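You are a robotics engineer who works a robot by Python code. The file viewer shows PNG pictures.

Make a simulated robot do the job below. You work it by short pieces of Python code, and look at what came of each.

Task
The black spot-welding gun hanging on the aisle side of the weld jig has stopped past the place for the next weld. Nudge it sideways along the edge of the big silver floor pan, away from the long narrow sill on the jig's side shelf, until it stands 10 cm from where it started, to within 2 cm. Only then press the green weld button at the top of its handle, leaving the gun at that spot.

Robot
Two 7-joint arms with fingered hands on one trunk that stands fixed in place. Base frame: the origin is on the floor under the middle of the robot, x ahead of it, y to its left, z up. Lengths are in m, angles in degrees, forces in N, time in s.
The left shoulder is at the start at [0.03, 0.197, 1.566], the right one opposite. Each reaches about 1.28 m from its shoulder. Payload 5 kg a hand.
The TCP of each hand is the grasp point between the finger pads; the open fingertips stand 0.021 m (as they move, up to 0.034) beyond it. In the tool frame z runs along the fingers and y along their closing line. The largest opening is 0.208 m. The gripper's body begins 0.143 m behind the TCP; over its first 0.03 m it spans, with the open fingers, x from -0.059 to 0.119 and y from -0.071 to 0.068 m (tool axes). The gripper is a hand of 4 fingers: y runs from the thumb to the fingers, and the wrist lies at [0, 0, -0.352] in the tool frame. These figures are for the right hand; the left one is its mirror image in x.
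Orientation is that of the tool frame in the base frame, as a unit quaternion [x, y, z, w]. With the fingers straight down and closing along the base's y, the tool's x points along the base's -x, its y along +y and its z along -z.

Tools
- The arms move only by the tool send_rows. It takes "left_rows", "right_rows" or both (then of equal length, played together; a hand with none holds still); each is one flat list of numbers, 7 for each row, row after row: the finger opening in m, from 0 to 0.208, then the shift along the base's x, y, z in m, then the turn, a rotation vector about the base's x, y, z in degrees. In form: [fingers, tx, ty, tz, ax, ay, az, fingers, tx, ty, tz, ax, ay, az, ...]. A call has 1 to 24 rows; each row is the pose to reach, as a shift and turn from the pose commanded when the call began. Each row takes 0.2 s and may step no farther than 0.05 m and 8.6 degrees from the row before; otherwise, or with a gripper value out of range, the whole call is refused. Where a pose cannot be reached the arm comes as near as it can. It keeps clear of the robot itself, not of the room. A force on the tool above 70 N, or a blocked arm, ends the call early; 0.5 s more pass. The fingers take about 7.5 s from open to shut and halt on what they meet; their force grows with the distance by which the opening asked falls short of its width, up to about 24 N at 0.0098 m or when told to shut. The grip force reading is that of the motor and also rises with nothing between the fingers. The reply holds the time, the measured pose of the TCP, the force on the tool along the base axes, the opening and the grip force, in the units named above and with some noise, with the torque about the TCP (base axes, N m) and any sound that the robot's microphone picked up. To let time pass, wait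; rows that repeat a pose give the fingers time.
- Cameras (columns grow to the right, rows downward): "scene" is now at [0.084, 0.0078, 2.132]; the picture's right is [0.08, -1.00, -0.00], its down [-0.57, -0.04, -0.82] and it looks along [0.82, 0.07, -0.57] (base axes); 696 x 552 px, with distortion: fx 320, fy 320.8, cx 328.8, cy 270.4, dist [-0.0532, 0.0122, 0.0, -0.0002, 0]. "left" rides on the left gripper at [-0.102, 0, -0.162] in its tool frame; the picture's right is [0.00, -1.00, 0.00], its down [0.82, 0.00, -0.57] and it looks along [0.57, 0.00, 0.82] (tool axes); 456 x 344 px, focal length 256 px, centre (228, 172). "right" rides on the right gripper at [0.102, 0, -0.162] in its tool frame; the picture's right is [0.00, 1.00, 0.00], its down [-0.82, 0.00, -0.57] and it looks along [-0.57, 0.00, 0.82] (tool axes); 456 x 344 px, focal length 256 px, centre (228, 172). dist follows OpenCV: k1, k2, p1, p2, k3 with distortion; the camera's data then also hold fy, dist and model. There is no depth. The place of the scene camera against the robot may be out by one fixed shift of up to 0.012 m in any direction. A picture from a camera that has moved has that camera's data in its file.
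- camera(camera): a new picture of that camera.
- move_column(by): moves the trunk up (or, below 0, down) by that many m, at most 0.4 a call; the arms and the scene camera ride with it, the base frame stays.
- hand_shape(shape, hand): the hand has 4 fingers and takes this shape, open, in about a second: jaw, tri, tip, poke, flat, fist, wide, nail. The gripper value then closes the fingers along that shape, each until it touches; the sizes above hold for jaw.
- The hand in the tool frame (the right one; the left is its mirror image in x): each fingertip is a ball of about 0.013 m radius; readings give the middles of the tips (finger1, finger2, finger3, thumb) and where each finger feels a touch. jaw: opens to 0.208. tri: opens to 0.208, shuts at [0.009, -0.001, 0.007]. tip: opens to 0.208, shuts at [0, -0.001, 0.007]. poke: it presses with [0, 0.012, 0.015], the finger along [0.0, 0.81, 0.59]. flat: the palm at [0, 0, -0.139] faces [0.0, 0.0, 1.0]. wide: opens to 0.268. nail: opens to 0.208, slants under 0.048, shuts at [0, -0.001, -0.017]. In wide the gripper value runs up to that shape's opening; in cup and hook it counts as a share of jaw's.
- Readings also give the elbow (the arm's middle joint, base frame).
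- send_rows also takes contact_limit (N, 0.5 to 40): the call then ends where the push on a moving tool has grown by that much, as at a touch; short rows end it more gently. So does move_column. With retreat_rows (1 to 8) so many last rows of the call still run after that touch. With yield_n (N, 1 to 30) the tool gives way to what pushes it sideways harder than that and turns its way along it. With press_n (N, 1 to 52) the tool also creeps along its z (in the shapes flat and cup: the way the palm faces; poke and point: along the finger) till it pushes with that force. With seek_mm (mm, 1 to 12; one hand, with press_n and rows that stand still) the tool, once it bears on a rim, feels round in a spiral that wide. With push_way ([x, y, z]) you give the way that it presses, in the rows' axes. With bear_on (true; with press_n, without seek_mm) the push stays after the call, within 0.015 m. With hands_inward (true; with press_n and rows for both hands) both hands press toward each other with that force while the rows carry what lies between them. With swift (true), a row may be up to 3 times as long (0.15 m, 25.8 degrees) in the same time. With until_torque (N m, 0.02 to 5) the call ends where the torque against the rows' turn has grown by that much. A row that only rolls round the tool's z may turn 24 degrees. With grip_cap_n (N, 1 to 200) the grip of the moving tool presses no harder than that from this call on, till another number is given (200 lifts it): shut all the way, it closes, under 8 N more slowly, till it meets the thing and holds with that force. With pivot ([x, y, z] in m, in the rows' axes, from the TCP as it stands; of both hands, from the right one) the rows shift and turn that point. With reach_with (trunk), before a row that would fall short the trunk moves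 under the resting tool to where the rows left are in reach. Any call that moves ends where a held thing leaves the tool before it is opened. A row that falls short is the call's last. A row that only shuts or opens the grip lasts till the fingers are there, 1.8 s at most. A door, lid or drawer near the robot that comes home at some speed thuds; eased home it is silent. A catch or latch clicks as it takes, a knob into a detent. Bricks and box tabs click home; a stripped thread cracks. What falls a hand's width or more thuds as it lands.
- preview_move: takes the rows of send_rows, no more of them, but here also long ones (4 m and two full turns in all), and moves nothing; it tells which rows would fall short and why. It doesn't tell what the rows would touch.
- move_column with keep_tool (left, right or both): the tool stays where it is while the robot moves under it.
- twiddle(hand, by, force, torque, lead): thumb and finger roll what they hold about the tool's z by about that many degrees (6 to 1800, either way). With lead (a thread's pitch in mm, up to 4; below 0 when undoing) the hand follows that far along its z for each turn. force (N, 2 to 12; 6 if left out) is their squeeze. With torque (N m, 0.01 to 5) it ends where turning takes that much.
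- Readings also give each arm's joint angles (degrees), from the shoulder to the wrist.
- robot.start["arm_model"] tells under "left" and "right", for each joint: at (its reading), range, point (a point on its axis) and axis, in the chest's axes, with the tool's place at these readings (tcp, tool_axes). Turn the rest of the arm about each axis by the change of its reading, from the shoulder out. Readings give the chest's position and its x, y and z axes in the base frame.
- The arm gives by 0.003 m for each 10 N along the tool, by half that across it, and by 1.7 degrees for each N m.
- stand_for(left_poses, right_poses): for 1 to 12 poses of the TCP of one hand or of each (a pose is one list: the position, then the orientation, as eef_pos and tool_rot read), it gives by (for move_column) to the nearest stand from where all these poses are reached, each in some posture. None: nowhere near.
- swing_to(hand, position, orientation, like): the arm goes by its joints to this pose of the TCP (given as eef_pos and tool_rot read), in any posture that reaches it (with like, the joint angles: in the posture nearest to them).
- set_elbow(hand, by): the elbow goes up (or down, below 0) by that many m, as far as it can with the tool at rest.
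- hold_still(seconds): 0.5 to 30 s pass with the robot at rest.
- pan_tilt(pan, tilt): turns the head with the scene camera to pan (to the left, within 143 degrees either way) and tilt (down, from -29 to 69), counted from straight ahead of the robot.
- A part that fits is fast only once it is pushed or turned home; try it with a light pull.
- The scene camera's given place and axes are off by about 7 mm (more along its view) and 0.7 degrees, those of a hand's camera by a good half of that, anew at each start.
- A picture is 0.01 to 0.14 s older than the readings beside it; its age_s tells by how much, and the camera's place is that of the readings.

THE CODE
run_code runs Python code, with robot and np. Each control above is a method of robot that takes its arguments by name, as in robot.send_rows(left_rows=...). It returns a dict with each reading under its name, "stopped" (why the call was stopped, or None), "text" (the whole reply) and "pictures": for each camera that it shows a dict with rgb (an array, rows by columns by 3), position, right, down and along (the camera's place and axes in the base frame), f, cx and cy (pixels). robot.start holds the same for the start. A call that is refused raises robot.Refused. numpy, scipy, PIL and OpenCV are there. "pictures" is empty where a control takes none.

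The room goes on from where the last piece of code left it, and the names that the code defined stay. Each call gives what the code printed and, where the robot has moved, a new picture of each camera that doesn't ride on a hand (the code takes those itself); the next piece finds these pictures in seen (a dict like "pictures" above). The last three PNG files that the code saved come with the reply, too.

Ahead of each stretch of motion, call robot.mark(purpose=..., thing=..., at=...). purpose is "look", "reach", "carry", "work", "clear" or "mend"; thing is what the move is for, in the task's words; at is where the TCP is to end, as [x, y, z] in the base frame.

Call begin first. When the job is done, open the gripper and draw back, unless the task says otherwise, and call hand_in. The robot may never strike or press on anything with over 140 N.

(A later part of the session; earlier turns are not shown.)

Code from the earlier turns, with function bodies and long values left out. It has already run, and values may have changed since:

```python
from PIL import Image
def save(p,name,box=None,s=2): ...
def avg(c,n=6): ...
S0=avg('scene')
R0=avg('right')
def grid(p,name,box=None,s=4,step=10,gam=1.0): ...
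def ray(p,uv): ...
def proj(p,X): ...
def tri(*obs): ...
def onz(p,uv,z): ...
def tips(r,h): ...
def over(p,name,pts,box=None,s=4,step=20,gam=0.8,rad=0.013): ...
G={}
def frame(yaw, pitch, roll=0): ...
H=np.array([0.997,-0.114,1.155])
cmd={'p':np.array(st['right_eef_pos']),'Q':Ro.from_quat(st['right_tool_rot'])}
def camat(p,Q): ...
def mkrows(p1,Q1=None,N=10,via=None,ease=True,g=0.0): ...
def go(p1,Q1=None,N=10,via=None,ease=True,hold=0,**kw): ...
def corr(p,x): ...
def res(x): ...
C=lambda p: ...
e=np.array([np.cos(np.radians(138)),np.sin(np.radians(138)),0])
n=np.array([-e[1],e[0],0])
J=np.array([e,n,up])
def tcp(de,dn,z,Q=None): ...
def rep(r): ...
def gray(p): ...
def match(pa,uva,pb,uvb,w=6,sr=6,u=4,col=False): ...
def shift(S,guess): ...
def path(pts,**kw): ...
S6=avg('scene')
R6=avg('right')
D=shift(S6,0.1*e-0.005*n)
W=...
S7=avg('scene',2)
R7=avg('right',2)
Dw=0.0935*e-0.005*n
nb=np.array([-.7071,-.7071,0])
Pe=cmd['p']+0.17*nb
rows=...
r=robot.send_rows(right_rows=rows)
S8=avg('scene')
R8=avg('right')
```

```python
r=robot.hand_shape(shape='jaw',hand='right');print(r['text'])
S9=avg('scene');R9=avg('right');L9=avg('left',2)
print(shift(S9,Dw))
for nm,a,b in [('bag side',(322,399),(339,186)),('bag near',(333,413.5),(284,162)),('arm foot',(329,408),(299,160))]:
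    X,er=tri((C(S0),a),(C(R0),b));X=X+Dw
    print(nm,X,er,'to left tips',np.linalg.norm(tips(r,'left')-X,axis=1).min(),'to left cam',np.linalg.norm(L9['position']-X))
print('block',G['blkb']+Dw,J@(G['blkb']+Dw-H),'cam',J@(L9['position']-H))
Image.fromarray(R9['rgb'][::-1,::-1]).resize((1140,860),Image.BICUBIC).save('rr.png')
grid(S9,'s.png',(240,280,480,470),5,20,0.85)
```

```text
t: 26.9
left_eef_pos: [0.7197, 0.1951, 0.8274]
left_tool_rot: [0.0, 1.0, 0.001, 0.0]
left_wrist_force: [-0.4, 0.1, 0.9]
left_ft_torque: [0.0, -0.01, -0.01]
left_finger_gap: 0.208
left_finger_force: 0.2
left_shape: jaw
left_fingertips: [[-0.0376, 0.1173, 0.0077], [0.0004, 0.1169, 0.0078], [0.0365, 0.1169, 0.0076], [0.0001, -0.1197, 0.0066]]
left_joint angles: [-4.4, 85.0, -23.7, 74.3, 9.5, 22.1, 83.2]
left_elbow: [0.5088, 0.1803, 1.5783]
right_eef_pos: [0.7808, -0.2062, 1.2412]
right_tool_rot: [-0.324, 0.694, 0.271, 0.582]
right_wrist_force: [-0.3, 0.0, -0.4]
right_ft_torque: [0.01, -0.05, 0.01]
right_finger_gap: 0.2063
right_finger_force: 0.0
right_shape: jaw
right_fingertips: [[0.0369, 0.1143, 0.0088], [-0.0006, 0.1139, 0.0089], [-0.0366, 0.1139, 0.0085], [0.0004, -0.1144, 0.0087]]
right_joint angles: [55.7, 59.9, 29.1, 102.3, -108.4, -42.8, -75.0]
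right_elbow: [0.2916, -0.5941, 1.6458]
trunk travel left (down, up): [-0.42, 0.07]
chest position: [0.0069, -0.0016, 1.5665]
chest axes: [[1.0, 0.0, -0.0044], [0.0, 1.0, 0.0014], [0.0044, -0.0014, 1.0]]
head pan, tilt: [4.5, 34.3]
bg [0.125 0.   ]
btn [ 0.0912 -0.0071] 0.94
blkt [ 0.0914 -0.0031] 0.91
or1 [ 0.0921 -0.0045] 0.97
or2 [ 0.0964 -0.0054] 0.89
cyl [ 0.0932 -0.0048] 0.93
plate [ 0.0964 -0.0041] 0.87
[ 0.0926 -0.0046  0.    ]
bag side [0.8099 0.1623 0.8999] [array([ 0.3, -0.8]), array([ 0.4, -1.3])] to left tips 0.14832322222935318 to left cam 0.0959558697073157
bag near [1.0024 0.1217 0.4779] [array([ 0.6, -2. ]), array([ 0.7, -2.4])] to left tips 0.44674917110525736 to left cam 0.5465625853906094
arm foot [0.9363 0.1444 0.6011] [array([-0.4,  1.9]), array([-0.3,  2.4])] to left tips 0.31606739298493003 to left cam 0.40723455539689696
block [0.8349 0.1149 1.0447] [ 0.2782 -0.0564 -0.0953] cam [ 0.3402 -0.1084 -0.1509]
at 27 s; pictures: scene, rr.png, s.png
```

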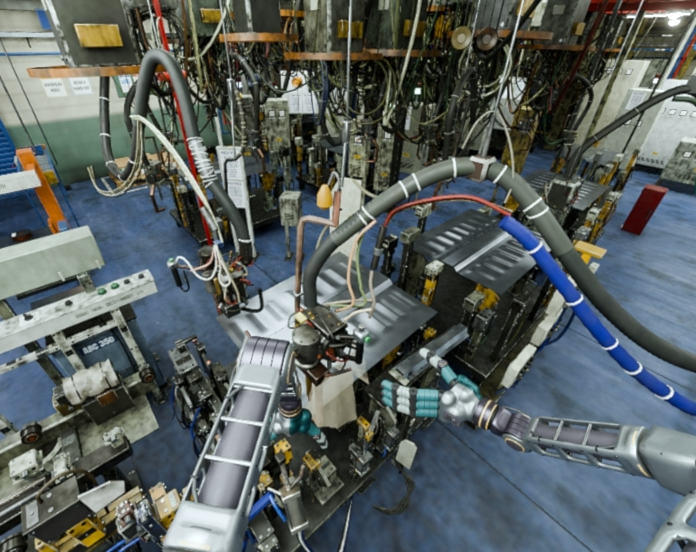

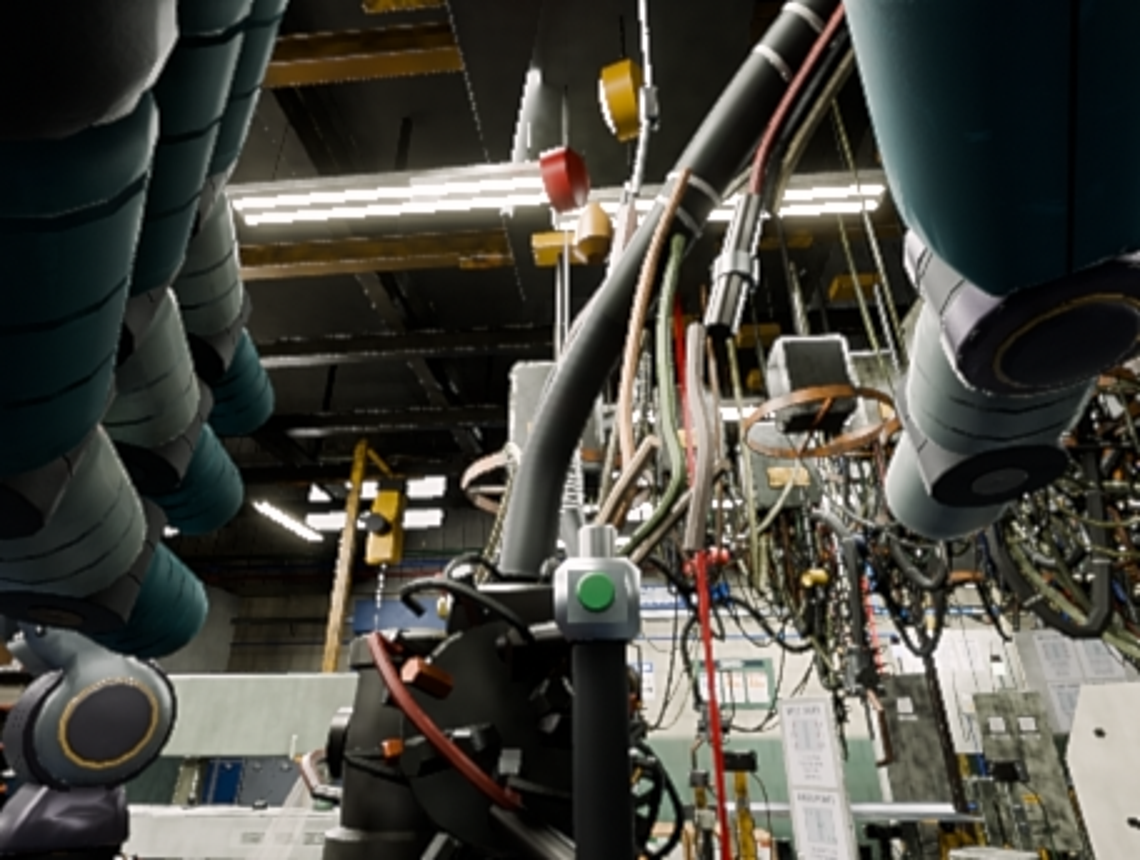

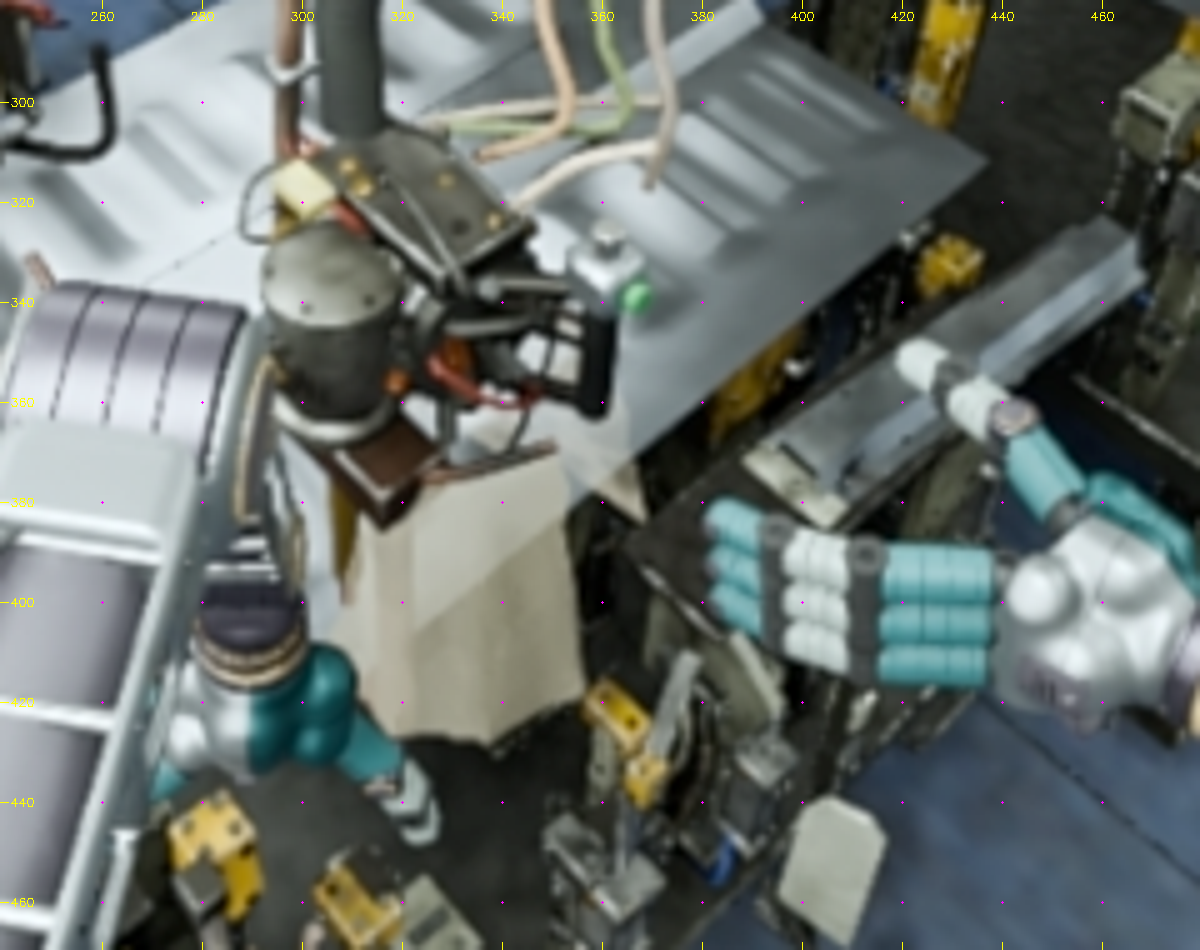

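Request:
hand_in()

```text
Handed in.
```

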